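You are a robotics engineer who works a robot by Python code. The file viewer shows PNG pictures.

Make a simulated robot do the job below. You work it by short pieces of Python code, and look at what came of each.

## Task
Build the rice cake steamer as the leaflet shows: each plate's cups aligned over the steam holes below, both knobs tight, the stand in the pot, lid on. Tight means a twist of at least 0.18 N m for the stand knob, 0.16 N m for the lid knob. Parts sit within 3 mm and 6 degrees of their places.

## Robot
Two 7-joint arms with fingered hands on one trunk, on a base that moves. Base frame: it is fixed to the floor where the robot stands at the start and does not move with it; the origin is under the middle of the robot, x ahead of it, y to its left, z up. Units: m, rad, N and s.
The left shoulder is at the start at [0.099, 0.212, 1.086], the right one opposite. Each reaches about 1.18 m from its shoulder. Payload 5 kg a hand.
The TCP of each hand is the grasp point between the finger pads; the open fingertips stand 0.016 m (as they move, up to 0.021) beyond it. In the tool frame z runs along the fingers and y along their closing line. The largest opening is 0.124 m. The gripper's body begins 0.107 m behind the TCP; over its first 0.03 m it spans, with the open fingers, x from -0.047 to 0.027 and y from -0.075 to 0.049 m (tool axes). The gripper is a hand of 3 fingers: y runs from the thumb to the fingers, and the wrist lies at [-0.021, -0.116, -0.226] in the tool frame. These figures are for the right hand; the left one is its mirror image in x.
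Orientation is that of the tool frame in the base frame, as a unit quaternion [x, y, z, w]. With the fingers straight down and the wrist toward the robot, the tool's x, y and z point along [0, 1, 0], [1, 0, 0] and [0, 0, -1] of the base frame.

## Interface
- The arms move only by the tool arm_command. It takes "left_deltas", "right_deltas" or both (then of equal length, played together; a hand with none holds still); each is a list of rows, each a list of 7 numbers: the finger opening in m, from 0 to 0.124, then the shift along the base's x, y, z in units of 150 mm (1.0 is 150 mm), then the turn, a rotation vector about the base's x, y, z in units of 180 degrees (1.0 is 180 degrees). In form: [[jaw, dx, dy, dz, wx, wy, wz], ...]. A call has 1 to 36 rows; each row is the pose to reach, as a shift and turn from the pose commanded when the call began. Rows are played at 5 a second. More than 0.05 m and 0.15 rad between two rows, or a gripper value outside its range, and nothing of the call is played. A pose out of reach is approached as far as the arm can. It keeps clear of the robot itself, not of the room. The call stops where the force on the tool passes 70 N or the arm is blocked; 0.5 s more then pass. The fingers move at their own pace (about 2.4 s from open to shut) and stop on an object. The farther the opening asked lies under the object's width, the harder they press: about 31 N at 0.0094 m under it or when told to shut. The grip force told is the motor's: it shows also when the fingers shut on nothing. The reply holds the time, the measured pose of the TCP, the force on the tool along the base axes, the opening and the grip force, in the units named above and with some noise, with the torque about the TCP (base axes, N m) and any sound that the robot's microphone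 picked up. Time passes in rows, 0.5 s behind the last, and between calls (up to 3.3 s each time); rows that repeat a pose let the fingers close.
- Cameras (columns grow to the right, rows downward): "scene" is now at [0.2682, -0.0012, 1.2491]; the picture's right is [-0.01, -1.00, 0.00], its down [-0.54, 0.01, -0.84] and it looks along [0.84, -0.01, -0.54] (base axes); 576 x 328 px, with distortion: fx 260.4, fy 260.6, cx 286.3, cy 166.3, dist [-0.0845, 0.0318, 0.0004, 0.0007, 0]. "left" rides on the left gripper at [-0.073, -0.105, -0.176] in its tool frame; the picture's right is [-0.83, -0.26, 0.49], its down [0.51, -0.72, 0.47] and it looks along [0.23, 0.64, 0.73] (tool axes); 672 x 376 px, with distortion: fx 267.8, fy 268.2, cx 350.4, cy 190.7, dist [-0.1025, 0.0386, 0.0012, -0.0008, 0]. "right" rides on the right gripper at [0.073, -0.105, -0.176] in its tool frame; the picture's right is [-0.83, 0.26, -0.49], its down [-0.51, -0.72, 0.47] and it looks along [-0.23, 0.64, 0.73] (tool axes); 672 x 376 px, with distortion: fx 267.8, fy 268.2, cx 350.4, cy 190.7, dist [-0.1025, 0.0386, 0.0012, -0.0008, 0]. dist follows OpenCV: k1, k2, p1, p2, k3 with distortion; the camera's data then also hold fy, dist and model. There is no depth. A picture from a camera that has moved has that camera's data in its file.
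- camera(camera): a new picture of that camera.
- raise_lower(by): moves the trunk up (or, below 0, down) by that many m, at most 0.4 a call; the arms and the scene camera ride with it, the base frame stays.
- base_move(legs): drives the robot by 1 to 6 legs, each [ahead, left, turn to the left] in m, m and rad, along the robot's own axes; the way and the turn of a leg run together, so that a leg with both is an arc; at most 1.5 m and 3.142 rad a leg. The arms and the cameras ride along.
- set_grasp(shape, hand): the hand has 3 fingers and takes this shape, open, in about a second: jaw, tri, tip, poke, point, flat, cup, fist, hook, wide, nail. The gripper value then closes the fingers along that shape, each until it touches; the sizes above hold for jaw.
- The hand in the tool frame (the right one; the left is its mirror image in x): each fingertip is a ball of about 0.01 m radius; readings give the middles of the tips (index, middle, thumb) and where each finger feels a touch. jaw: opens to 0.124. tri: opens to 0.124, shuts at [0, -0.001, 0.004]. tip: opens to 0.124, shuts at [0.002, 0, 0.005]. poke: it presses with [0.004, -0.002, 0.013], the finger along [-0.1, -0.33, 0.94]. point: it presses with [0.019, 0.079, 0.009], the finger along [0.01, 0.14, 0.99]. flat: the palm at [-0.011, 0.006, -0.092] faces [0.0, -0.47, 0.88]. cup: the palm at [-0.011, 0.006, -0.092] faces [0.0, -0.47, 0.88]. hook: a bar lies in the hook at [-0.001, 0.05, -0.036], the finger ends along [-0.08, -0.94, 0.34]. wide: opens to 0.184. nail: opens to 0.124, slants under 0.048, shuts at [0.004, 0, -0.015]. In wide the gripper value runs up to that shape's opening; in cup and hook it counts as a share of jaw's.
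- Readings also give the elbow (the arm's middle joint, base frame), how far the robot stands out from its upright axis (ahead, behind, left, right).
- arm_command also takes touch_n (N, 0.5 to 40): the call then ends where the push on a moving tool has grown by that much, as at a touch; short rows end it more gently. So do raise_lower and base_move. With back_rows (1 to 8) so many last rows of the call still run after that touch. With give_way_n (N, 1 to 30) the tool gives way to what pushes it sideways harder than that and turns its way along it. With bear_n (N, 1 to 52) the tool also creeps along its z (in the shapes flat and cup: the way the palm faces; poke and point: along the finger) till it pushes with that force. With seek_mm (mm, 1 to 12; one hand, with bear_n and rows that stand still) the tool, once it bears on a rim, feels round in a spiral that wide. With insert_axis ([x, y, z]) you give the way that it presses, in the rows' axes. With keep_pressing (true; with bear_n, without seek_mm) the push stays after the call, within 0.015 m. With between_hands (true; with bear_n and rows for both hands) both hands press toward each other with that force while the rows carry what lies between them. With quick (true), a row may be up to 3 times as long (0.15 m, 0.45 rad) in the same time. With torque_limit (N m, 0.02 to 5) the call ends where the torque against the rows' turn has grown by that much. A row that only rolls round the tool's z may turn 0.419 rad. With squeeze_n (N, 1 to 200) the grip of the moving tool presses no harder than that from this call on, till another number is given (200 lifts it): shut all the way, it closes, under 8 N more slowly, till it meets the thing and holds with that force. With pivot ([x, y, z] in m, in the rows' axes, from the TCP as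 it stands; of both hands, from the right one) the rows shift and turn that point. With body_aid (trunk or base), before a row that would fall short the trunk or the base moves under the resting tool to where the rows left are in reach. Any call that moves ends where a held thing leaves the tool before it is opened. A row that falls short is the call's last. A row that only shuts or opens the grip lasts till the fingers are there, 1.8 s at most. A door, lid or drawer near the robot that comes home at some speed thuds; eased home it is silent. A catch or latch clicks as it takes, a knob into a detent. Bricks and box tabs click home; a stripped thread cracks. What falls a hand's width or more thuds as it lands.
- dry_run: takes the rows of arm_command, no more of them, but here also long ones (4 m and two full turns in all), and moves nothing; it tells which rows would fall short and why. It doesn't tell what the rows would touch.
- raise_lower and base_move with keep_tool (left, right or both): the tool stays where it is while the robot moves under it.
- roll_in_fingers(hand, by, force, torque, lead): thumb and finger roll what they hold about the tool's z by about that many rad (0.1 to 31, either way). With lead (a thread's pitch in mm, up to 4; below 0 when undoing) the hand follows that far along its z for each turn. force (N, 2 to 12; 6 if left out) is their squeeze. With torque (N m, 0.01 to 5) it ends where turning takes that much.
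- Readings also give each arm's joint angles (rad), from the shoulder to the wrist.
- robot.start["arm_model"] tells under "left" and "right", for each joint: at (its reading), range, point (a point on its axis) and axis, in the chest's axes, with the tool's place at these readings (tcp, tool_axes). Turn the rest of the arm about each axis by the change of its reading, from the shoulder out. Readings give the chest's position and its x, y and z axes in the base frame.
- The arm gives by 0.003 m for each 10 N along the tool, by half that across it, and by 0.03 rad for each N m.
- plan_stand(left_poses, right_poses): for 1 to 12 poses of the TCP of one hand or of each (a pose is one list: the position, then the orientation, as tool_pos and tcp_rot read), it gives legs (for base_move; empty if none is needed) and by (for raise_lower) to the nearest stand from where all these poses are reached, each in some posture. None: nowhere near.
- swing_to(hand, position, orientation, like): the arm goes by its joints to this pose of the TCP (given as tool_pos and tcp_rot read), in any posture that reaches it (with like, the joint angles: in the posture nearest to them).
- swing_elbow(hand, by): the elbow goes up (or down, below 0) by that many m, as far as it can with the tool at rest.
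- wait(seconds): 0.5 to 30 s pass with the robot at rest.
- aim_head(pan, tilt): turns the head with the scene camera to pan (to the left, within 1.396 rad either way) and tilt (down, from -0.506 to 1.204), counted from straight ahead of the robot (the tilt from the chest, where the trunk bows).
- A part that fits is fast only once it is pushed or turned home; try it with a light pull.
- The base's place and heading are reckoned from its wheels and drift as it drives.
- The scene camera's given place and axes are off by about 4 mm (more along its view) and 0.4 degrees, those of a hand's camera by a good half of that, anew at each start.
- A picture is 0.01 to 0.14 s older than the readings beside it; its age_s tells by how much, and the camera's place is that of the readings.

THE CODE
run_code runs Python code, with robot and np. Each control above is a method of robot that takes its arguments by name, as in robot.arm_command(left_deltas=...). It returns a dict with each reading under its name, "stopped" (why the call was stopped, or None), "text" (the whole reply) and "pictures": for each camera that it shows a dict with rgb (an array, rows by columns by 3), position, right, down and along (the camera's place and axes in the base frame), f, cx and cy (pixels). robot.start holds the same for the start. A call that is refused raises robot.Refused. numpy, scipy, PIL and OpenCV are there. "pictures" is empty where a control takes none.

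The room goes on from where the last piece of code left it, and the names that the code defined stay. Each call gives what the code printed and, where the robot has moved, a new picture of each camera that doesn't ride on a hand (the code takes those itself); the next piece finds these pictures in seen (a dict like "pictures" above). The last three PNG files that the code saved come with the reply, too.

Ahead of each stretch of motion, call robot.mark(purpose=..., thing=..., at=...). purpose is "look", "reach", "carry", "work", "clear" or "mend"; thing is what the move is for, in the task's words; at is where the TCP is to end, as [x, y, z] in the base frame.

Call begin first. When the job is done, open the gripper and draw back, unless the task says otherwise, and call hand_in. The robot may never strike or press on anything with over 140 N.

Request:
begin()

```text
The code runs in /workdir/runs/start0.
time: 0.0
left_tool_pos: [0.6671, 0.085, 1.1464]
left_tcp_rot: [0.708, 0.707, 0.0, 0.0]
left_force: [0.6, 0.1, -0.3]
left_ft_torque: [-0.04, 0.01, 0.01]
left_gripper_width: 0.1238
left_grasp_force: 0.1
left_shape: jaw
left_fingertips: [[-0.0091, 0.0717, 0.0042], [0.0158, 0.0707, 0.0048], [-0.0002, -0.0719, 0.0024]]
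left_joint angles: [2.372, 0.695, -1.094, 2.037, -1.833, 1.864, -1.925]
left_elbow: [0.477, 0.4938, 1.1678]
right_tool_pos: [0.5887, -0.3528, 1.1619]
right_tcp_rot: [0.707, 0.707, -0.001, 0.0]
right_force: [-0.2, 0.2, -0.4]
right_ft_torque: [0.0, 0.0, -0.03]
right_gripper_width: 0.1236
right_grasp_force: 0.0
right_shape: jaw
right_fingertips: [[0.0089, 0.0708, 0.0047], [-0.0159, 0.0722, 0.0049], [0.0001, -0.072, 0.0017]]
right_joint angles: [1.932, 1.105, -0.426, 2.14, -1.747, 1.997, -2.365]
right_elbow: [0.3289, -0.6298, 1.0554]
trunk travel left (down, up): [-0.275, 0.288]
robot x, y, heading: [0.002, -0.0012, 0.003]
stands out: [0.762, 0.297, 0.583, 0.729]
chest position: [0.0825, 0.0006, 1.0976]
chest axes: [[0.8074, 0.0, -0.59], [0.0, 1.0, 0.0], [0.59, 0.0, 0.8074]]
head pan, tilt: [-0.014, 0.569]
at 0 s; pictures: scene
```

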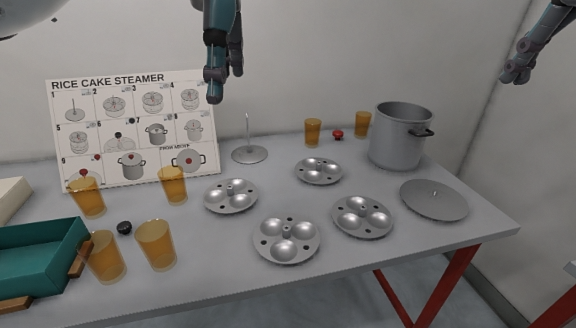

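```python
from PIL import Image
import cv2
print(robot.start.keys())
print(robot.start['arm_model'])
P={}
for c in ['scene','left','right']:
    r=robot.camera(camera=c)
    P[c]=r['pictures'][c]
    print({k:v for k,v in P[c].items() if k!='rgb'})
Image.fromarray(P['scene']['rgb']).resize((1728,984),Image.LANCZOS).save('s.png')
Image.fromarray(P['left']['rgb']).resize((1344,752),Image.LANCZOS).save('l.png')
Image.fromarray(P['right']['rgb']).resize((1344,752),Image.LANCZOS).save('r.png')
```

```text
dict_keys(['stopped', 'text', 'time', 'left_tool_pos', 'left_tcp_rot', 'left_force', 'left_ft_torque', 'left_gripper_width', 'left_grasp_force', 'left_shape', 'left_fingertips', 'left_joint angles', 'left_elbow', 'right_tool_pos', 'right_tcp_rot', 'right_force', 'right_ft_torque', 'right_gripper_width', 'right_grasp_force', 'right_shape', 'right_fingertips', 'right_joint angles', 'right_elbow', 'trunk travel left (down, up)', 'robot x, y, heading', 'stands out', 'chest position', 'chest axes', 'head pan, tilt', 'pictures', 'arm_model'])
{'left': {'at': [2.37225, 0.69464, -1.09467, 2.03662, -1.83277, 1.86454, -1.92562], 'range': [[-1.15192, 2.96706], [-0.40143, 2.56563], [-2.56563, 2.56563], [0.03491, 2.51327], [-2.86234, 2.86234], [-2.00713, 2.00713], [-3.00197, 3.00197]], 'point': [[0.02, 0.1279, 0.0], [0.02, 0.2117, 0.0], [0.0967, 0.3036, 0.0792], [0.278, 0.4934, 0.2902], [0.2707, 0.3761, 0.3764], [0.2164, 0.1066, 0.4972], [0.2691, 0.1066, 0.4812]], 'axis': [[0.0, -1.0, 0.0], [-0.7184, 0.0, 0.6956], [-0.5344, -0.6401, -0.552], [0.8426, -0.3522, -0.4074], [0.1808, 0.8976, -0.4021], [0.2717, 0.3473, 0.8975], [-0.9571, 0.0, 0.2897]], 'slides': [False, False, False, False, False, False, False], 'tcp': [0.443, 0.0852, 0.3834], 'tool_axes': [[0.0, 1.0, 0.0001], [0.8074, 0.0, 0.59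], [0.59, 0.0001, -0.8074]]}, 'right': {'at': [1.93225, 1.10444, -0.42638, 2.1403, -1.7476, 1.99666, -2.36544], 'range': [[-1.15192, 2.96706], [-0.40143, 2.56563], [-2.56563, 2.56563], [0.03491, 2.51327], [-2.86234, 2.86234], [-2.00713, 2.00713], [-3.00197, 3.00197]], 'point': [[0.02, -0.128, 0.0], [0.02, -0.2117, 0.0], [0.0804, -0.3399, 0.0228], [0.222, -0.6324, 0.1113], [0.206, -0.5656, 0.2399], [0.1438, -0.374, 0.4626], [0.1965, -0.374, 0.4467]], 'axis': [[0.0, -1.0, 0.0], [0.3536, 0.0, -0.9354], [0.4206, -0.8932, 0.159], [-0.907, -0.4094, 0.0992], [-0.2069, 0.6382, 0.7415], [-0.2017, 0.7138, -0.6706], [0.9573, -0.001, -0.289]], 'slides': [False, False, False, False, False, False, False], 'tcp': [0.3705, -0.3529, 0.349], 'tool_axes': [[0.0011, 1.0, 0.0], [0.807, -0.0009, 0.5906], [0.5906, -0.0006, -0.807]]}}
{'position': array([ 2.6820e-01, -1.2000e-03,  1.2491e+00]), 'right': array([-0.0136, -0.9999,  0.    ]), 'down': array([-0.5388,  0.0073, -0.8424]), 'along': array([ 0.8423, -0.0115, -0.5389]), 'f': 260.4, 'cx': 286.3, 'cy': 166.3, 'fy': 260.6, 'dist': array([-0.0845,  0.0318,  0.0004,  0.0007,  0.    ]), 'model': 'radial', 'age_s': 0.074}
{'position': array([0.562 , 0.0141, 1.3201]), 'right': array([-0.2615, -0.8299, -0.4929]), 'down': array([-0.7212,  0.5075, -0.4717]), 'along': array([ 0.6415,  0.2322, -0.7311]), 'f': 267.8, 'cx': 350.4, 'cy': 190.7, 'fy': 268.2, 'dist': array([-0.1025,  0.0386,  0.0012, -0.0008,  0.    ]), 'model': 'radial', 'age_s': 0.093}
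{'position': array([ 0.4832, -0.2787,  1.3368]), 'right': array([ 0.2609, -0.8299,  0.4932]), 'down': array([-0.7211, -0.5072, -0.472 ]), 'along': array([ 0.6418, -0.2325, -0.7307]), 'f': 267.8, 'cx': 350.4, 'cy': 190.7, 'fy': 268.2, 'dist': array([-0.1025,  0.0386,  0.0012, -0.0008,  0.    ]), 'model': 'radial', 'age_s': 0.077}
at 0 s; pictures: s.png, l.png, r.png
```

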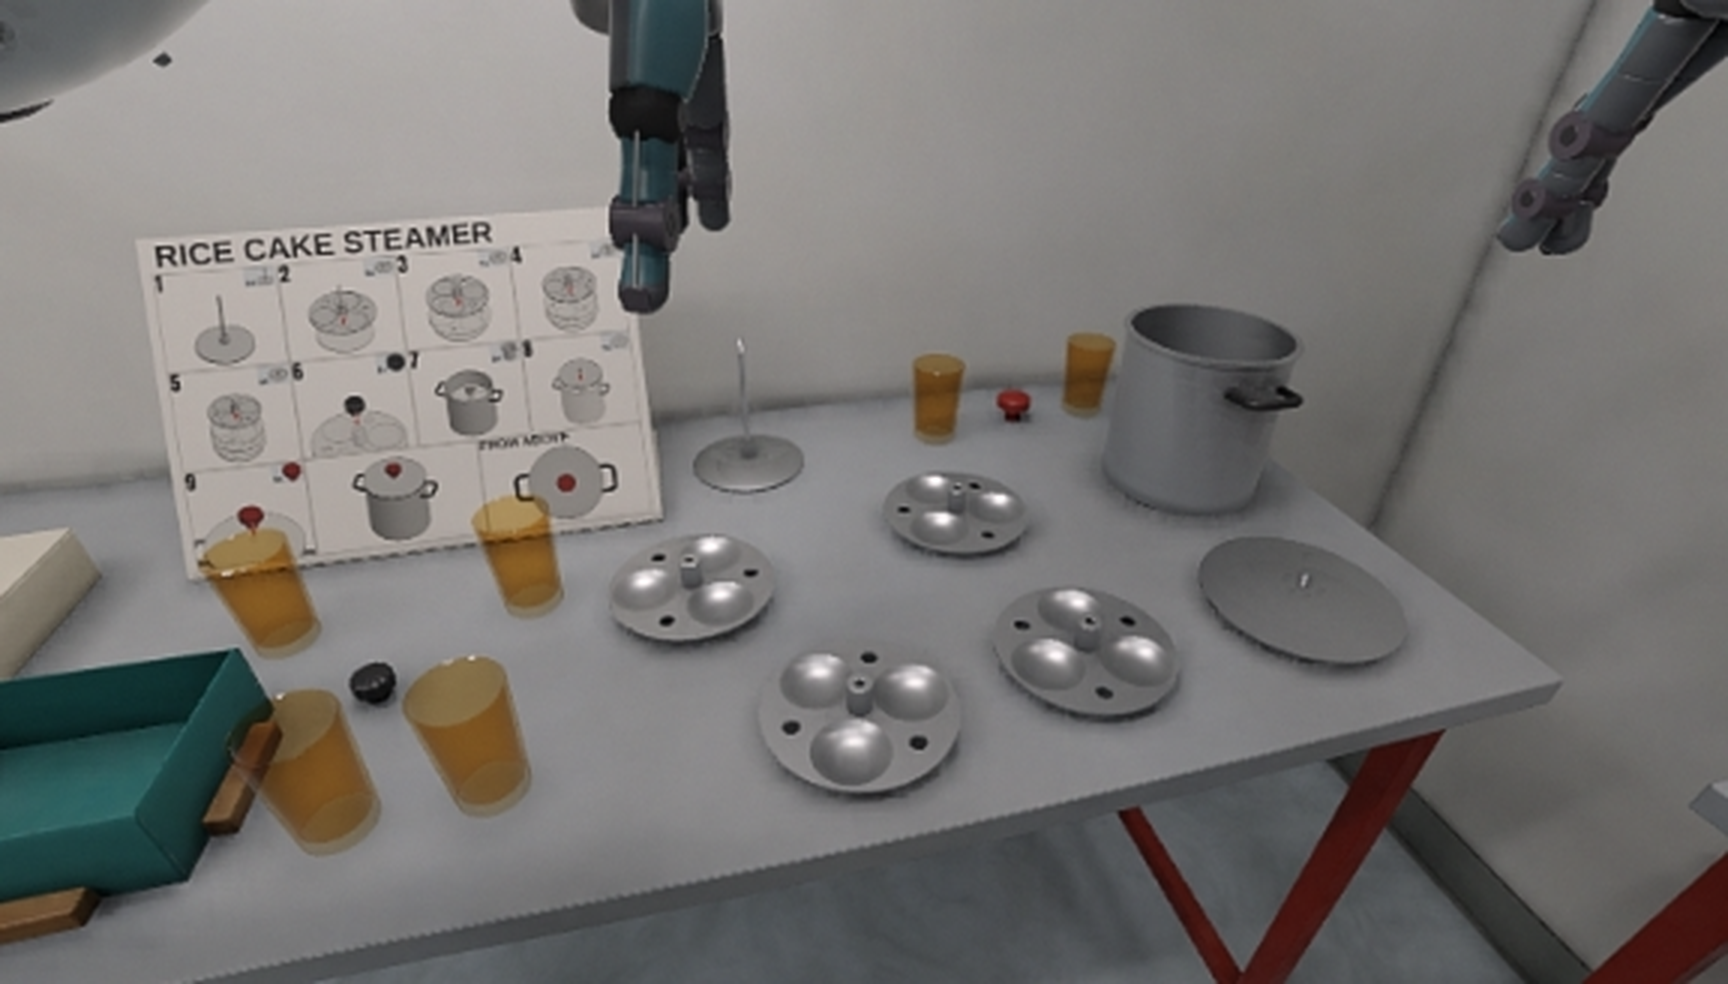

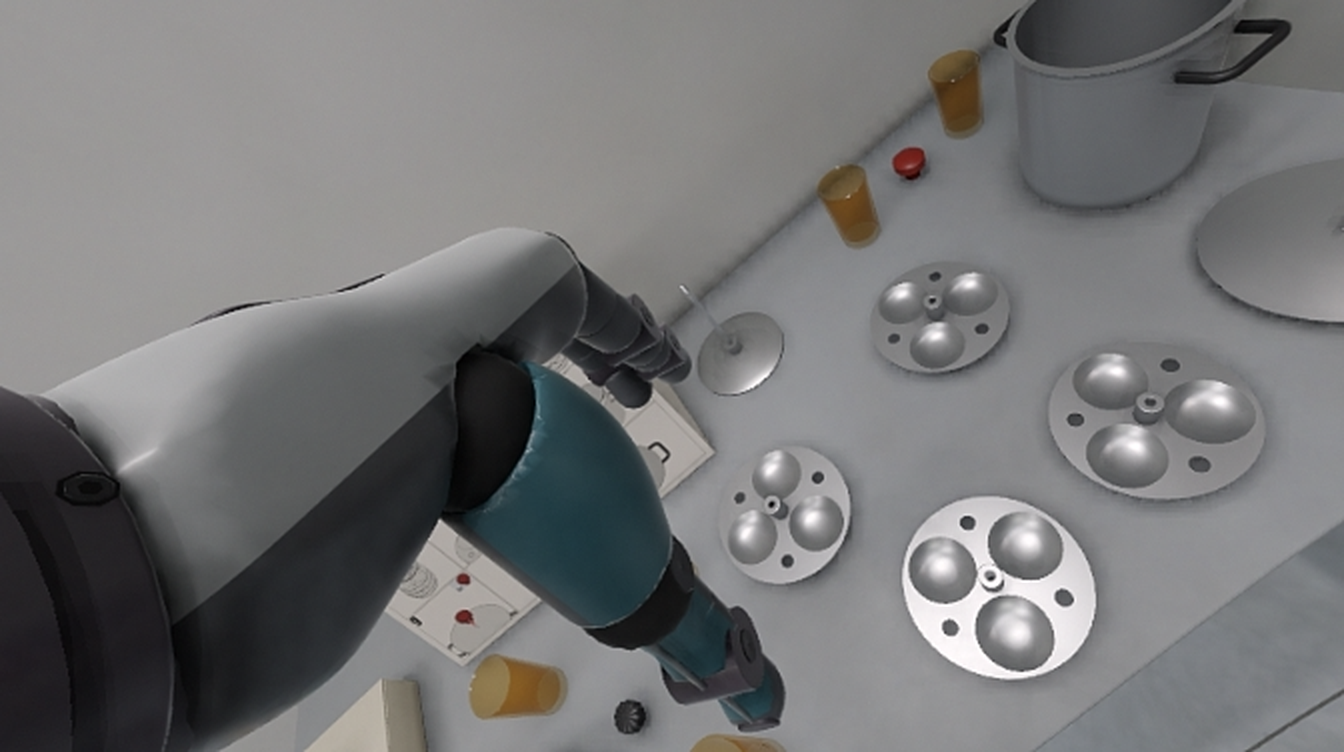

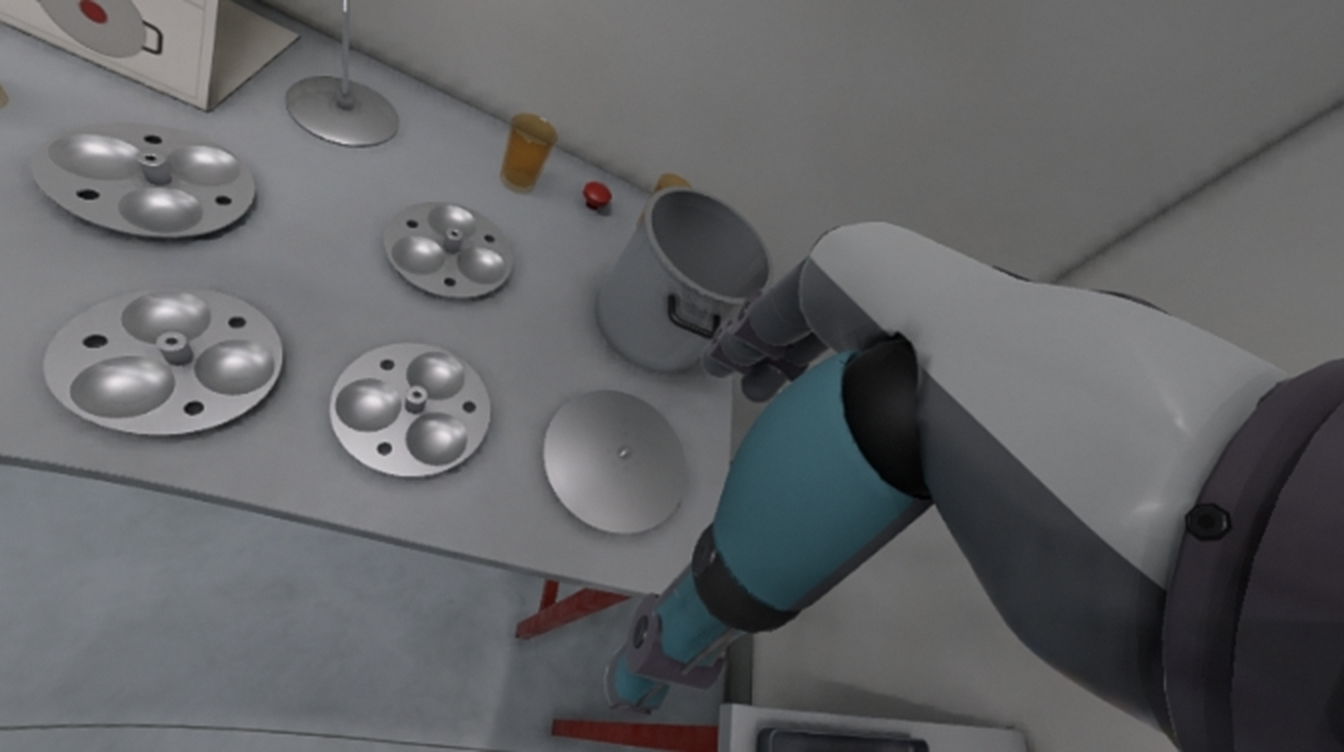

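```python
def grab(c,n=6):
    ims=[];p=None
    for i in range(n):
        p=robot.camera(camera=c)['pictures'][c]
        ims.append(p['rgb'].astype(float))
    p=dict(p); p['rgb']=np.clip(np.mean(ims,0),0,255).astype(np.uint8)
    return p
def crop(p,x0,y0,x1,y1,s,name,grid=None):
    im=Image.fromarray(p['rgb']).crop((x0,y0,x1,y1)).resize((int((x1-x0)*s),int((y1-y0)*s)),Image.BICUBIC)
    if grid:
        from PIL import ImageDraw
        d=ImageDraw.Draw(im)
        for x in range((x0//grid+1)*grid,x1,grid):
            X=(x+0.5-x0)*s; d.line([(X,0),(X,8)],fill=(255,255,0)); d.text((X+2,8),str(x),fill=(255,255,0))
            for y in range((y0//grid+1)*grid,y1,grid):
                Y=(y+0.5-y0)*s; d.ellipse([X-1,Y-1,X+1,Y+1],fill=(255,255,0))
        for y in range((y0//grid+1)*grid,y1,grid):
            Y=(y+0.5-y0)*s; d.line([(0,Y),(8,Y)],fill=(255,255,0)); d.text((10,Y-5),str(y),fill=(255,255,0))
    im.save(name); return im
S0=grab('scene',8); L0=grab('left'); R0=grab('right')
crop(S0,40,62,230,198,8,'a.png')
```

```text
at 0 s; pictures: a.png
```

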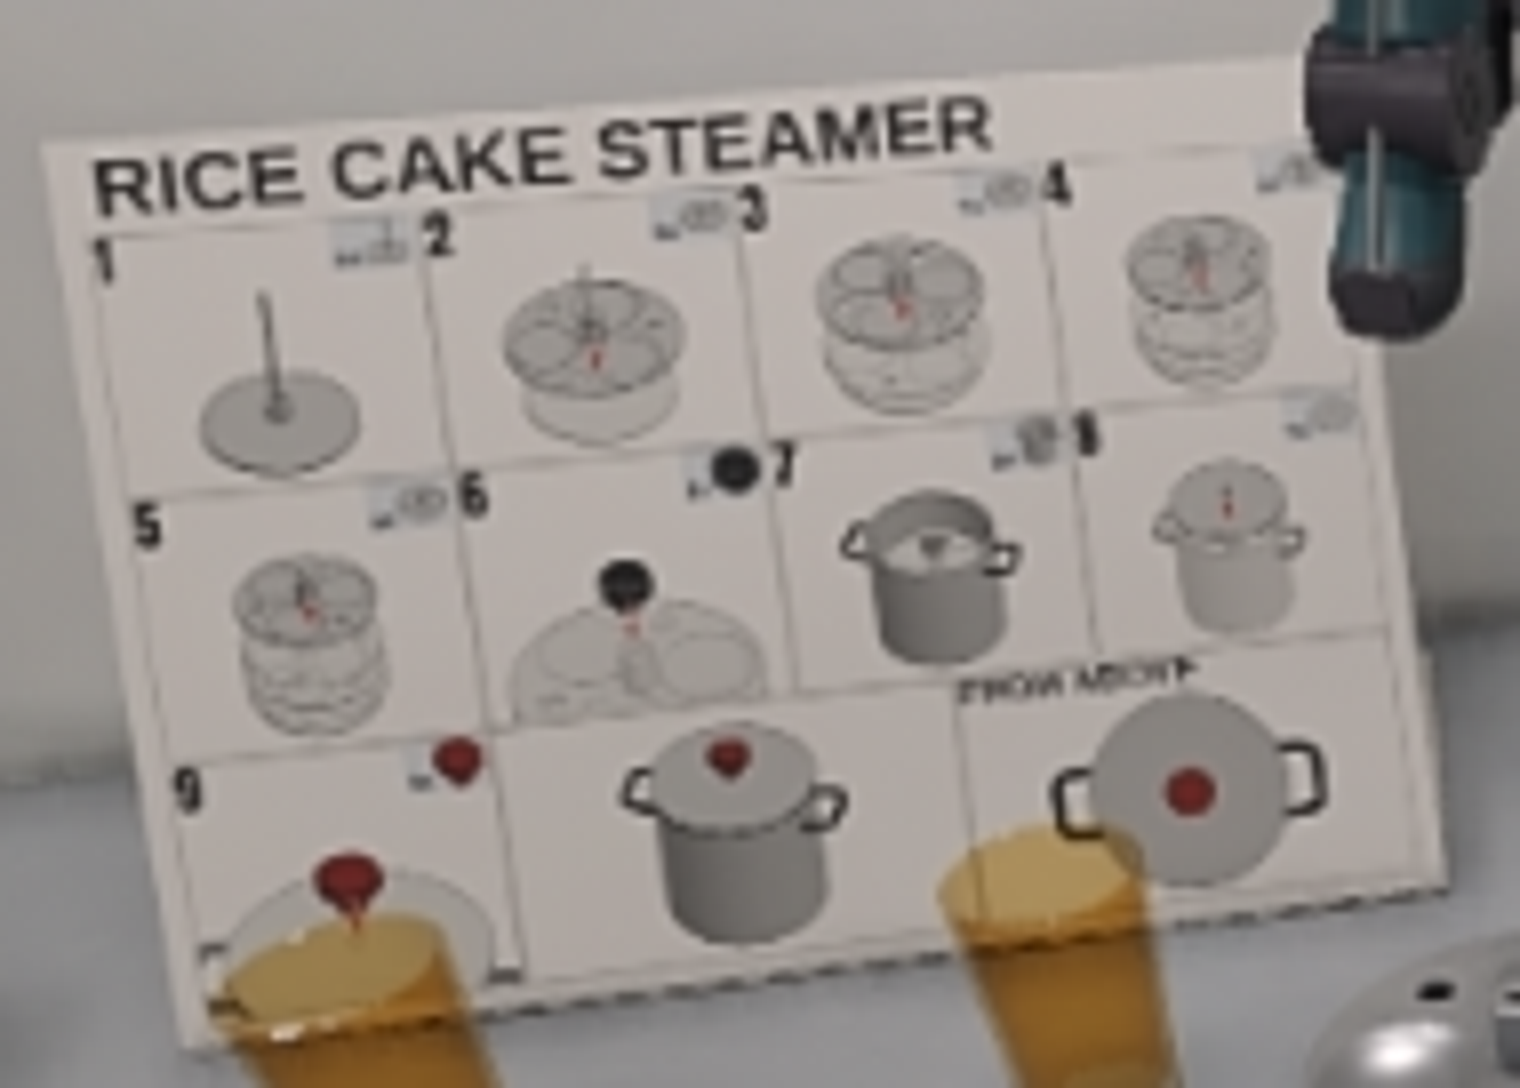

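```python
from scipy.spatial.transform import Rotation as Rot
from scipy.optimize import least_squares
def Kd(p): return np.array([[p['f'],0,p['cx']],[0,p['fy'],p['cy']],[0,0,1.]]), np.array(p['dist'],float)
def Rc(p):
    M=np.array([p['right'],p['down'],p['along']],float)
    U,_,Vt=np.linalg.svd(M); return U@Vt
def proj(p,X):
    X=np.atleast_2d(np.array(X,float)); c=(X-p['position'])@Rc(p).T
    x=c[:,0]/c[:,2]; y=c[:,1]/c[:,2]; k1,k2,p1,p2,k3=p['dist']; r2=x*x+y*y
    f=1+k1*r2+k2*r2**2+k3*r2**3
    xd=x*f+2*p1*x*y+p2*(r2+2*x*x); yd=y*f+p1*(r2+2*y*y)+2*p2*x*y
    return np.stack([p['f']*xd+p['cx'],p['fy']*yd+p['cy']],1)
def ray(p,uv):
    K,D=Kd(p); uv=np.array(uv,float).reshape(-1,1,2)
    n=cv2.undistortPointsIter(uv,K,D,None,None,(cv2.TERM_CRITERIA_COUNT|cv2.TERM_CRITERIA_EPS,100,1e-9)).reshape(-1,2)
    d=np.c_[n,np.ones(len(n))]@Rc(p); return d/np.linalg.norm(d,axis=1,keepdims=True)
def onz(p,uv,z):
    d=ray(p,uv); t=(z-p['position'][2])/d[:,2]; return p['position']+d*t[:,None]
def tri(*obs):
    A=np.zeros((3,3));b=np.zeros(3)
    for p,uv in obs:
        d=ray(p,uv)[0]; M=np.eye(3)-np.outer(d,d); A+=M; b+=M@p['position']
    X=np.linalg.solve(A,b)
    return X,[np.round(proj(p,X)[0]-uv,1) for p,uv in obs]
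np.set_printoptions(precision=4,suppress=True,linewidth=160)
crop(S0,195,100,410,272,7,'a.png',10)
crop(L0,335,115,640,345,5,'b.png',10)
crop(R0,5,0,275,245,5.5,'c.png',10)
```

```text
at 0 s; pictures: a.png, b.png, c.png
```

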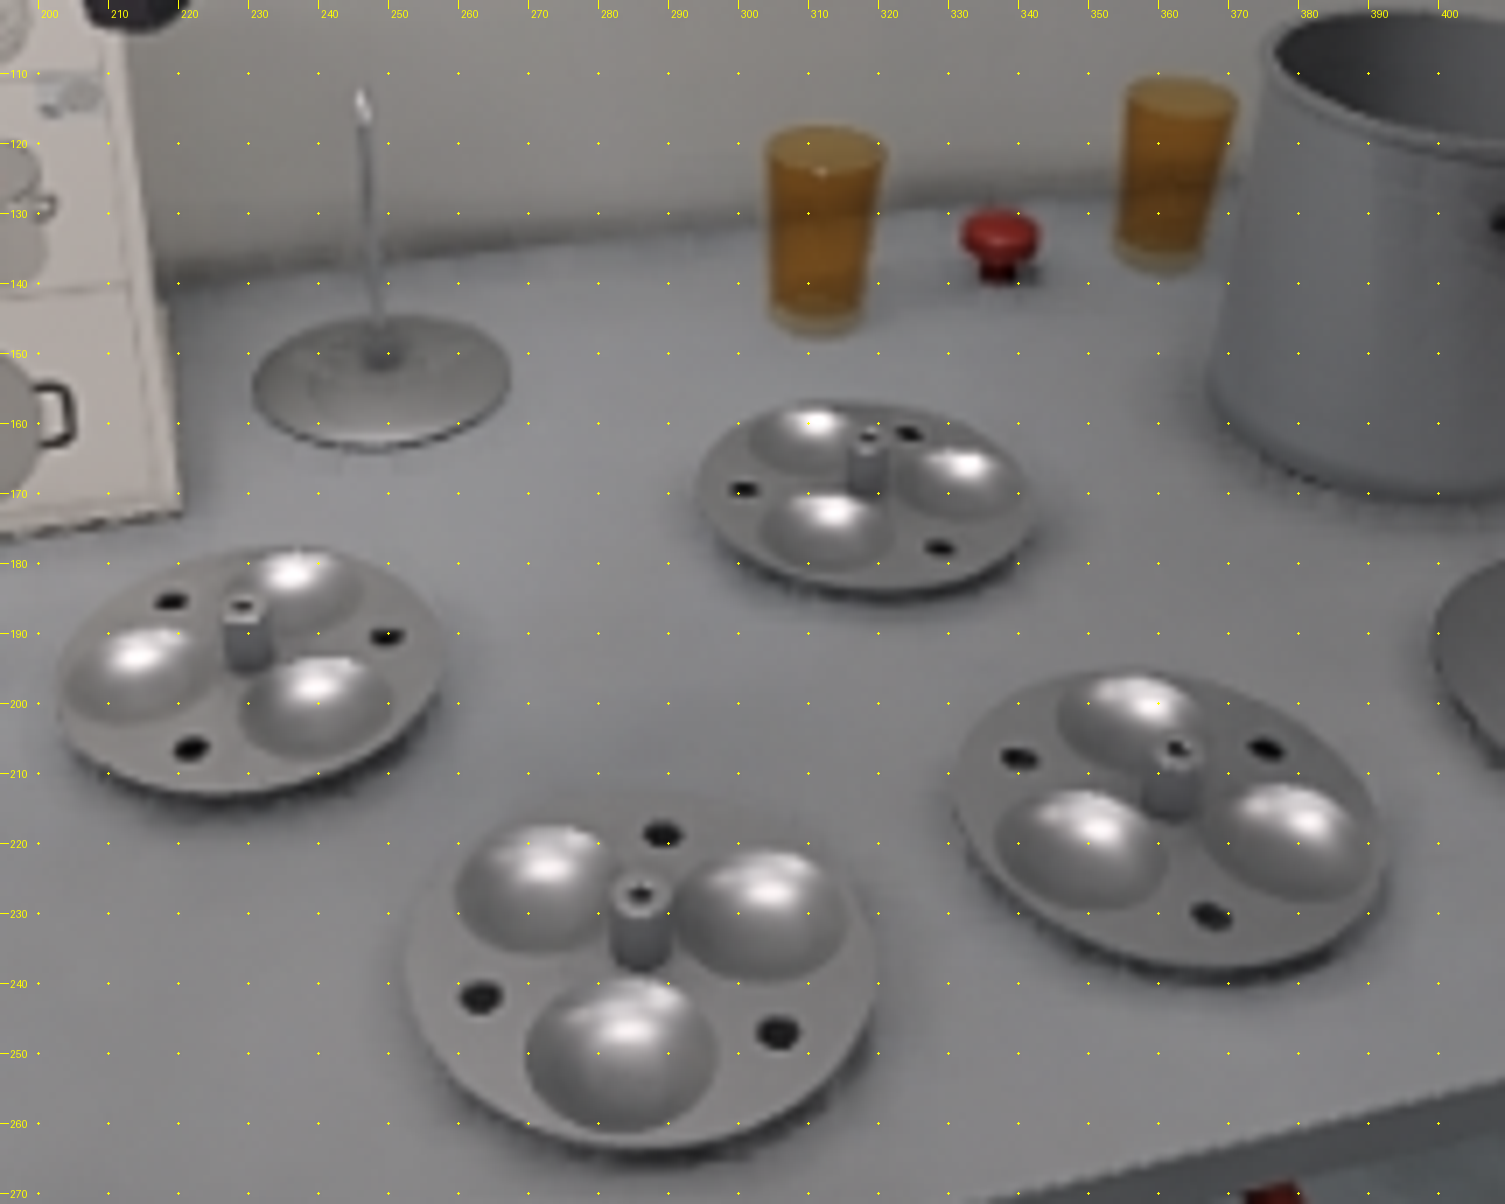

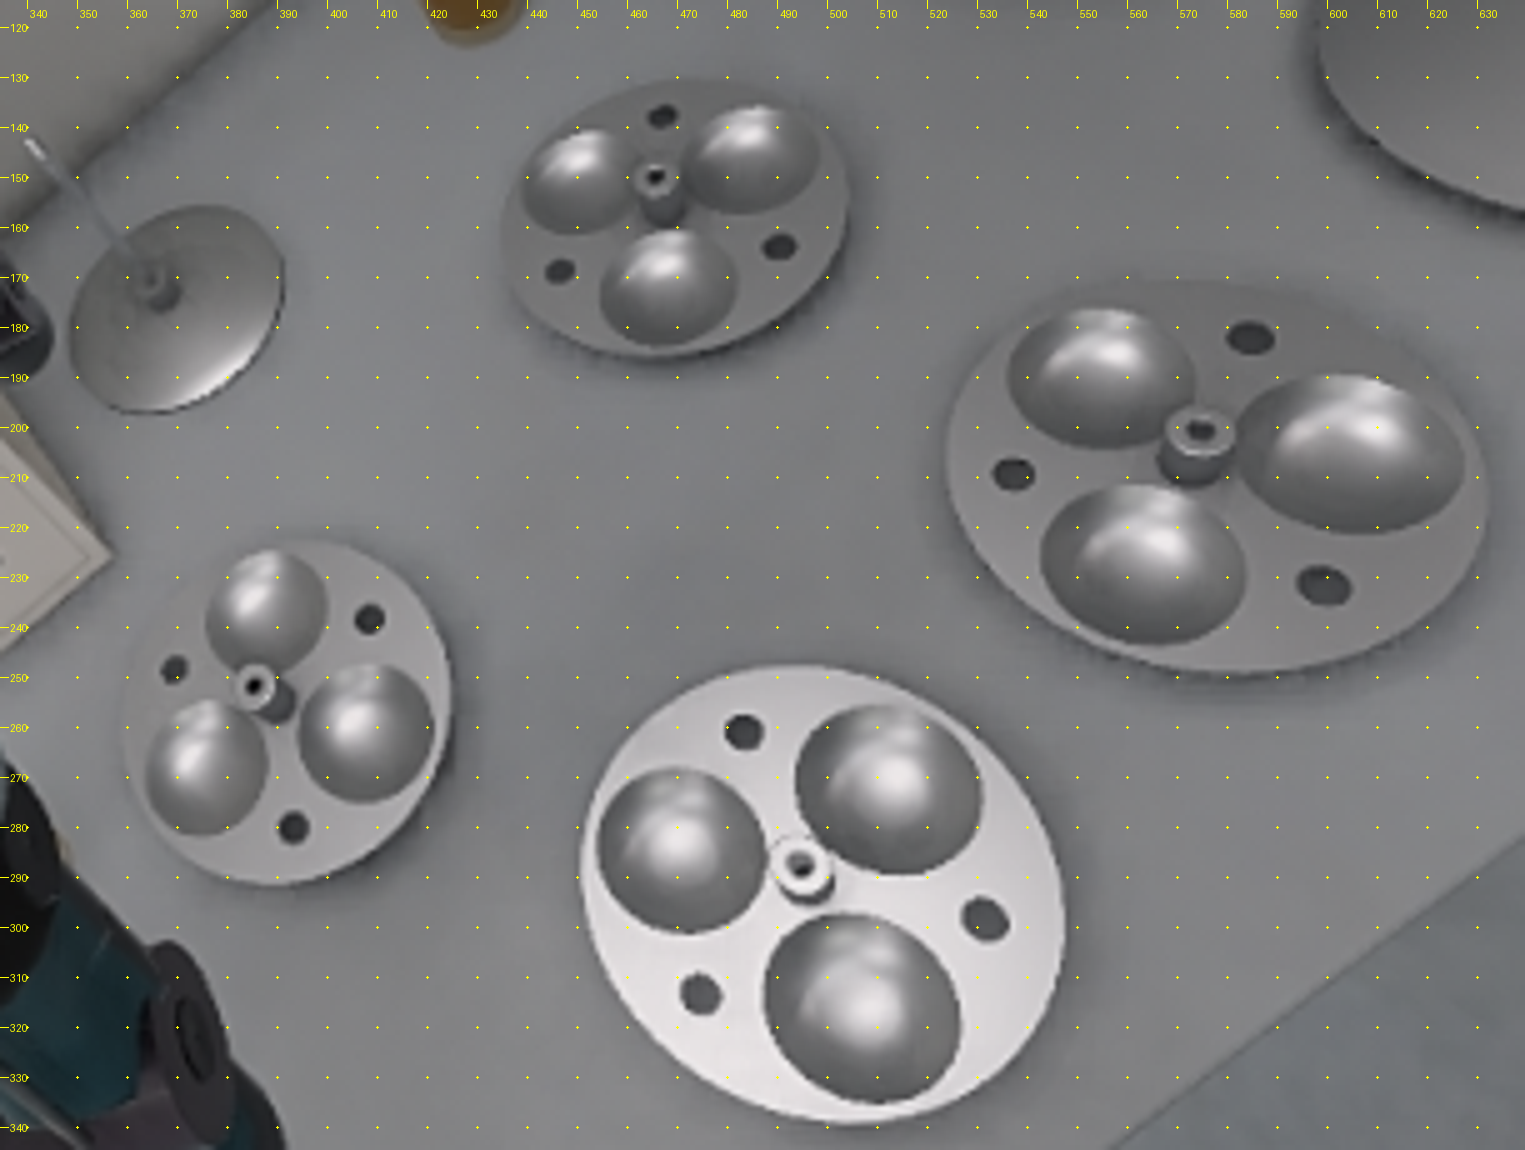

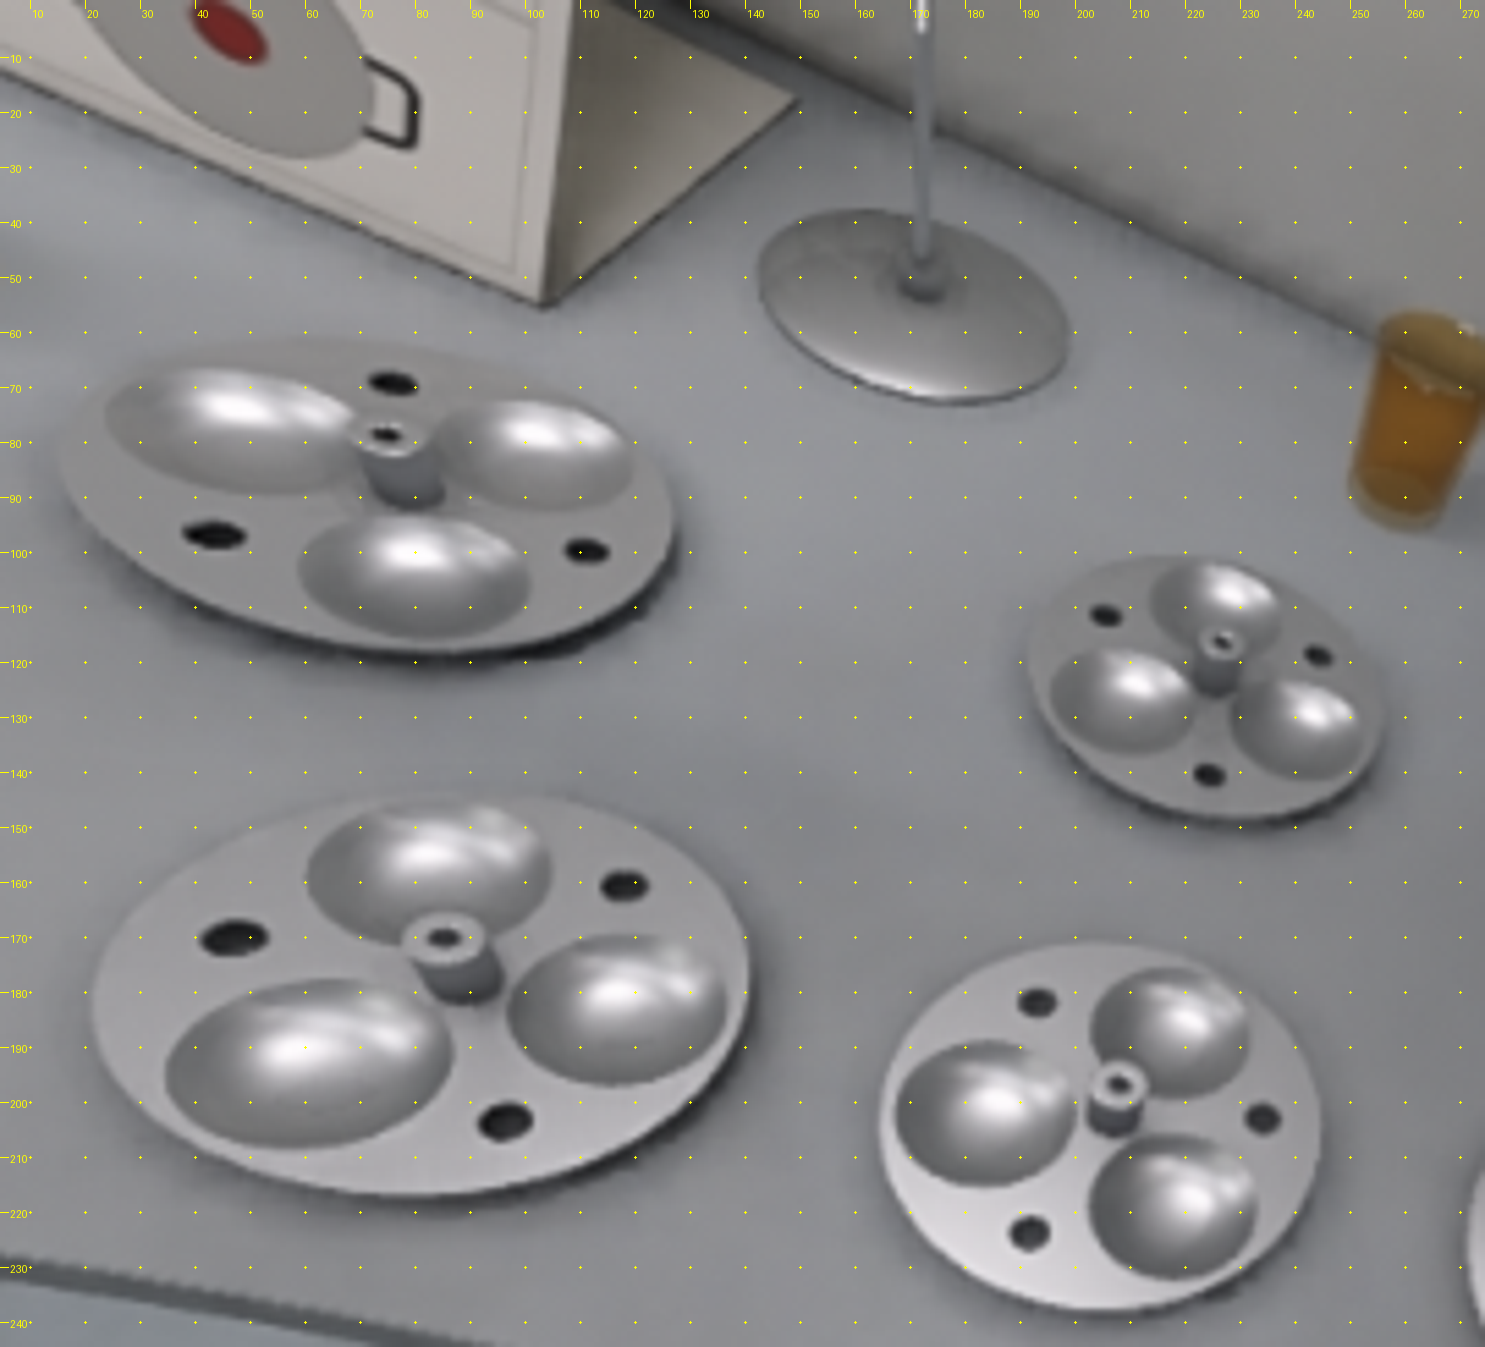

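```python
def blob(p,uv,r=5,frac=0.5):
    g=p['rgb'].astype(float).mean(2); u,v=int(round(uv[0])),int(round(uv[1]))
    w=g[v-r:v+r+1,u-r:u+r+1]
    c=g[v-1:v+2,u-1:u+2]; lo=c.min()
    border=np.r_[w[0],w[-1],w[:,0],w[:,-1]]; hi=np.median(border)
    from scipy import ndimage as ni
    m=w<lo+(hi-lo)*0.75
    lab,n=ni.label(m); iy,ix=np.unravel_index(c.argmin(),c.shape); l=lab[r-1+iy,r-1+ix]
    wt=np.clip(lo+(hi-lo)*0.75-w,0,(hi-lo)*0.5)*(lab==l)
    yy,xx=np.mgrid[v-r:v+r+1,u-r:u+r+1]
    return np.array([(wt*xx).sum(),(wt*yy).sum()])/wt.sum()
# plate: hub, then three holes
obs={
'A':dict(S=[(229.2,186.1),(219,185.4),(249.7,190.5),(221.9,206.4)],L=[(385.4,251.8),(369.4,248.5),(408.4,238.2),(393.2,280.1)],R=[(74.7,78.6),(76,69.3),(111.2,99.7),(43.6,96.8)]),
'B':dict(S=[(286,227.2),(289.1,218.7),(305.7,247),(263.2,242)],L=[(494.9,287.7),(483.4,260.9),(531.5,298.3),(474.6,313.3)],R=[(85.2,170),(118,160.6),(96.4,203.5),(47.3,170)]),
'C':dict(S=[(362.8,206.4),(340.2,207.8),(375.4,206.5),(367.5,230.3)],L=[(574.7,200.6),(537.3,209.2),(584.6,182.1),(599.2,231.6)],R=[(207.9,196.7),(193.1,181.8),(234,202.9),(191.7,223.6)]),
'D':dict(S=[(318.5,162),(300.9,169.3),(324.3,161.4),(328.8,177.8)],L=[(465.7,149.9),(446.5,168.7),(467,137.6),(490.4,163.8)],R=[(226.6,116.3),(205.6,111.4),(244.2,118.7),(224.3,140.4)])}
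cams=dict(S=S0,L=L0,R=R0)
for k,o in obs.items():
    for c in 'SLR':
        o[c]=[np.array(o[c][0])]+[blob(cams[c],u,7 if c!='S' else 5) for u in o[c][1:]]
    pts=[]
    for i in range(4):
        X,res=tri(*[(cams[c],o[c][i]) for c in 'SLR']); pts.append(X); print(k,i,X,res)
    pts=np.array(pts); c=pts[1:].mean(0); print('  centre',c,'r',np.linalg.norm(pts[1:,:2]-c[:2],axis=1),'ang',np.degrees(np.arctan2(*(pts[1:,1::-1]-c[1::-1]).T))%120)
```

```text
A 0 [0.7903 0.1354 0.8559] [array([-0.2,  0.5]), array([ 0.4, -1. ]), array([-1.2, -0.6])]
A 1 [0.8262 0.1718 0.8312] [array([-0.1,  0.5]), array([ 0.4, -0.9]), array([-1.1, -0.6])]
A 2 [0.8044 0.0875 0.8312] [array([-0.3,  0.3]), array([ 0.4, -1. ]), array([-0.8, -0.2])]
A 3 [0.7428 0.1483 0.8306] [array([-0.2,  0.4]), array([ 0.4, -1. ]), array([-1.3, -0.4])]
  centre [0.7911 0.1359 0.831 ] r [0.0502 0.0502 0.0499] ang [45.7254 45.3767 45.5645]
B 0 [ 0.6514 -0.0046  0.8545] [array([-0.6,  0.1]), array([ 0.5, -1.4]), array([-1. ,  0.4])]
B 1 [ 0.7013 -0.0123  0.8299] [array([-0.6,  0.1]), array([ 0.5, -1.1]), array([-0.6,  0.3])]
B 2 [ 0.6203 -0.0435  0.8295] [array([-0.9, -0.1]), array([ 0.7, -1.2]), array([-0.7,  0.7])]
B 3 [0.6342 0.0425 0.8295] [array([-0.5,  0.1]), array([ 0.4, -1.2]), array([-1.1,  0.4])]
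  centre [ 0.6519 -0.0044  0.8296] r [0.05   0.0503 0.0502] ang [110.9507 111.0077 110.7117]
C 0 [ 0.7122 -0.1792  0.855 ] [array([-1. ,  0.1]), array([ 1.1, -1.3]), array([-0.3,  0.6])]
C 1 [ 0.7362 -0.1349  0.8301] [array([-0.7,  0.1]), array([ 0.6, -1. ]), array([-0.3,  0.4])]
C 2 [ 0.739  -0.2215  0.8302] [array([-1. , -0.1]), array([ 0.9, -1. ]), array([-0.2,  0.7])]
C 3 [ 0.6628 -0.1813  0.8297] [array([-1.1, -0.1]), array([ 0.9, -1.2]), array([-0.3,  0.9])]
  centre [ 0.7127 -0.1792  0.83  ] r [0.0502 0.0498 0.0499] ang [62.0522 61.977  62.3817]
D 0 [ 0.9017 -0.1007  0.8565] [array([-0.5,  0.3]), array([ 0.7, -1. ]), array([-0.3, -0.1])]
D 1 [ 0.9035 -0.0509  0.8305] [array([-0.5,  0.2]), array([ 0.6, -0.8]), array([-0.2, -0. ])]
D 2 [ 0.9454 -0.1254  0.8318] [array([-0.5,  0.1]), array([ 0.6, -0.7]), array([-0.1,  0.1])]
D 3 [ 0.8595 -0.1258  0.8311] [array([-0.6,  0.2]), array([ 0.7, -1. ]), array([-0.3,  0.1])]
  centre [ 0.9028 -0.1007  0.8312] r [0.0498 0.0492 0.05  ] ang [89.2098 89.9187 90.1424]
at 0 s; pictures: none, as the robot has not moved
```

```python
crop(S0,295,92,485,230,8,'a.png',10)
crop(L0,400,0,672,170,5.5,'b.png',10)
crop(R0,240,50,400,280,6,'c.png',10)
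```

```text
at 0 s; pictures: a.png, b.png, c.png
```

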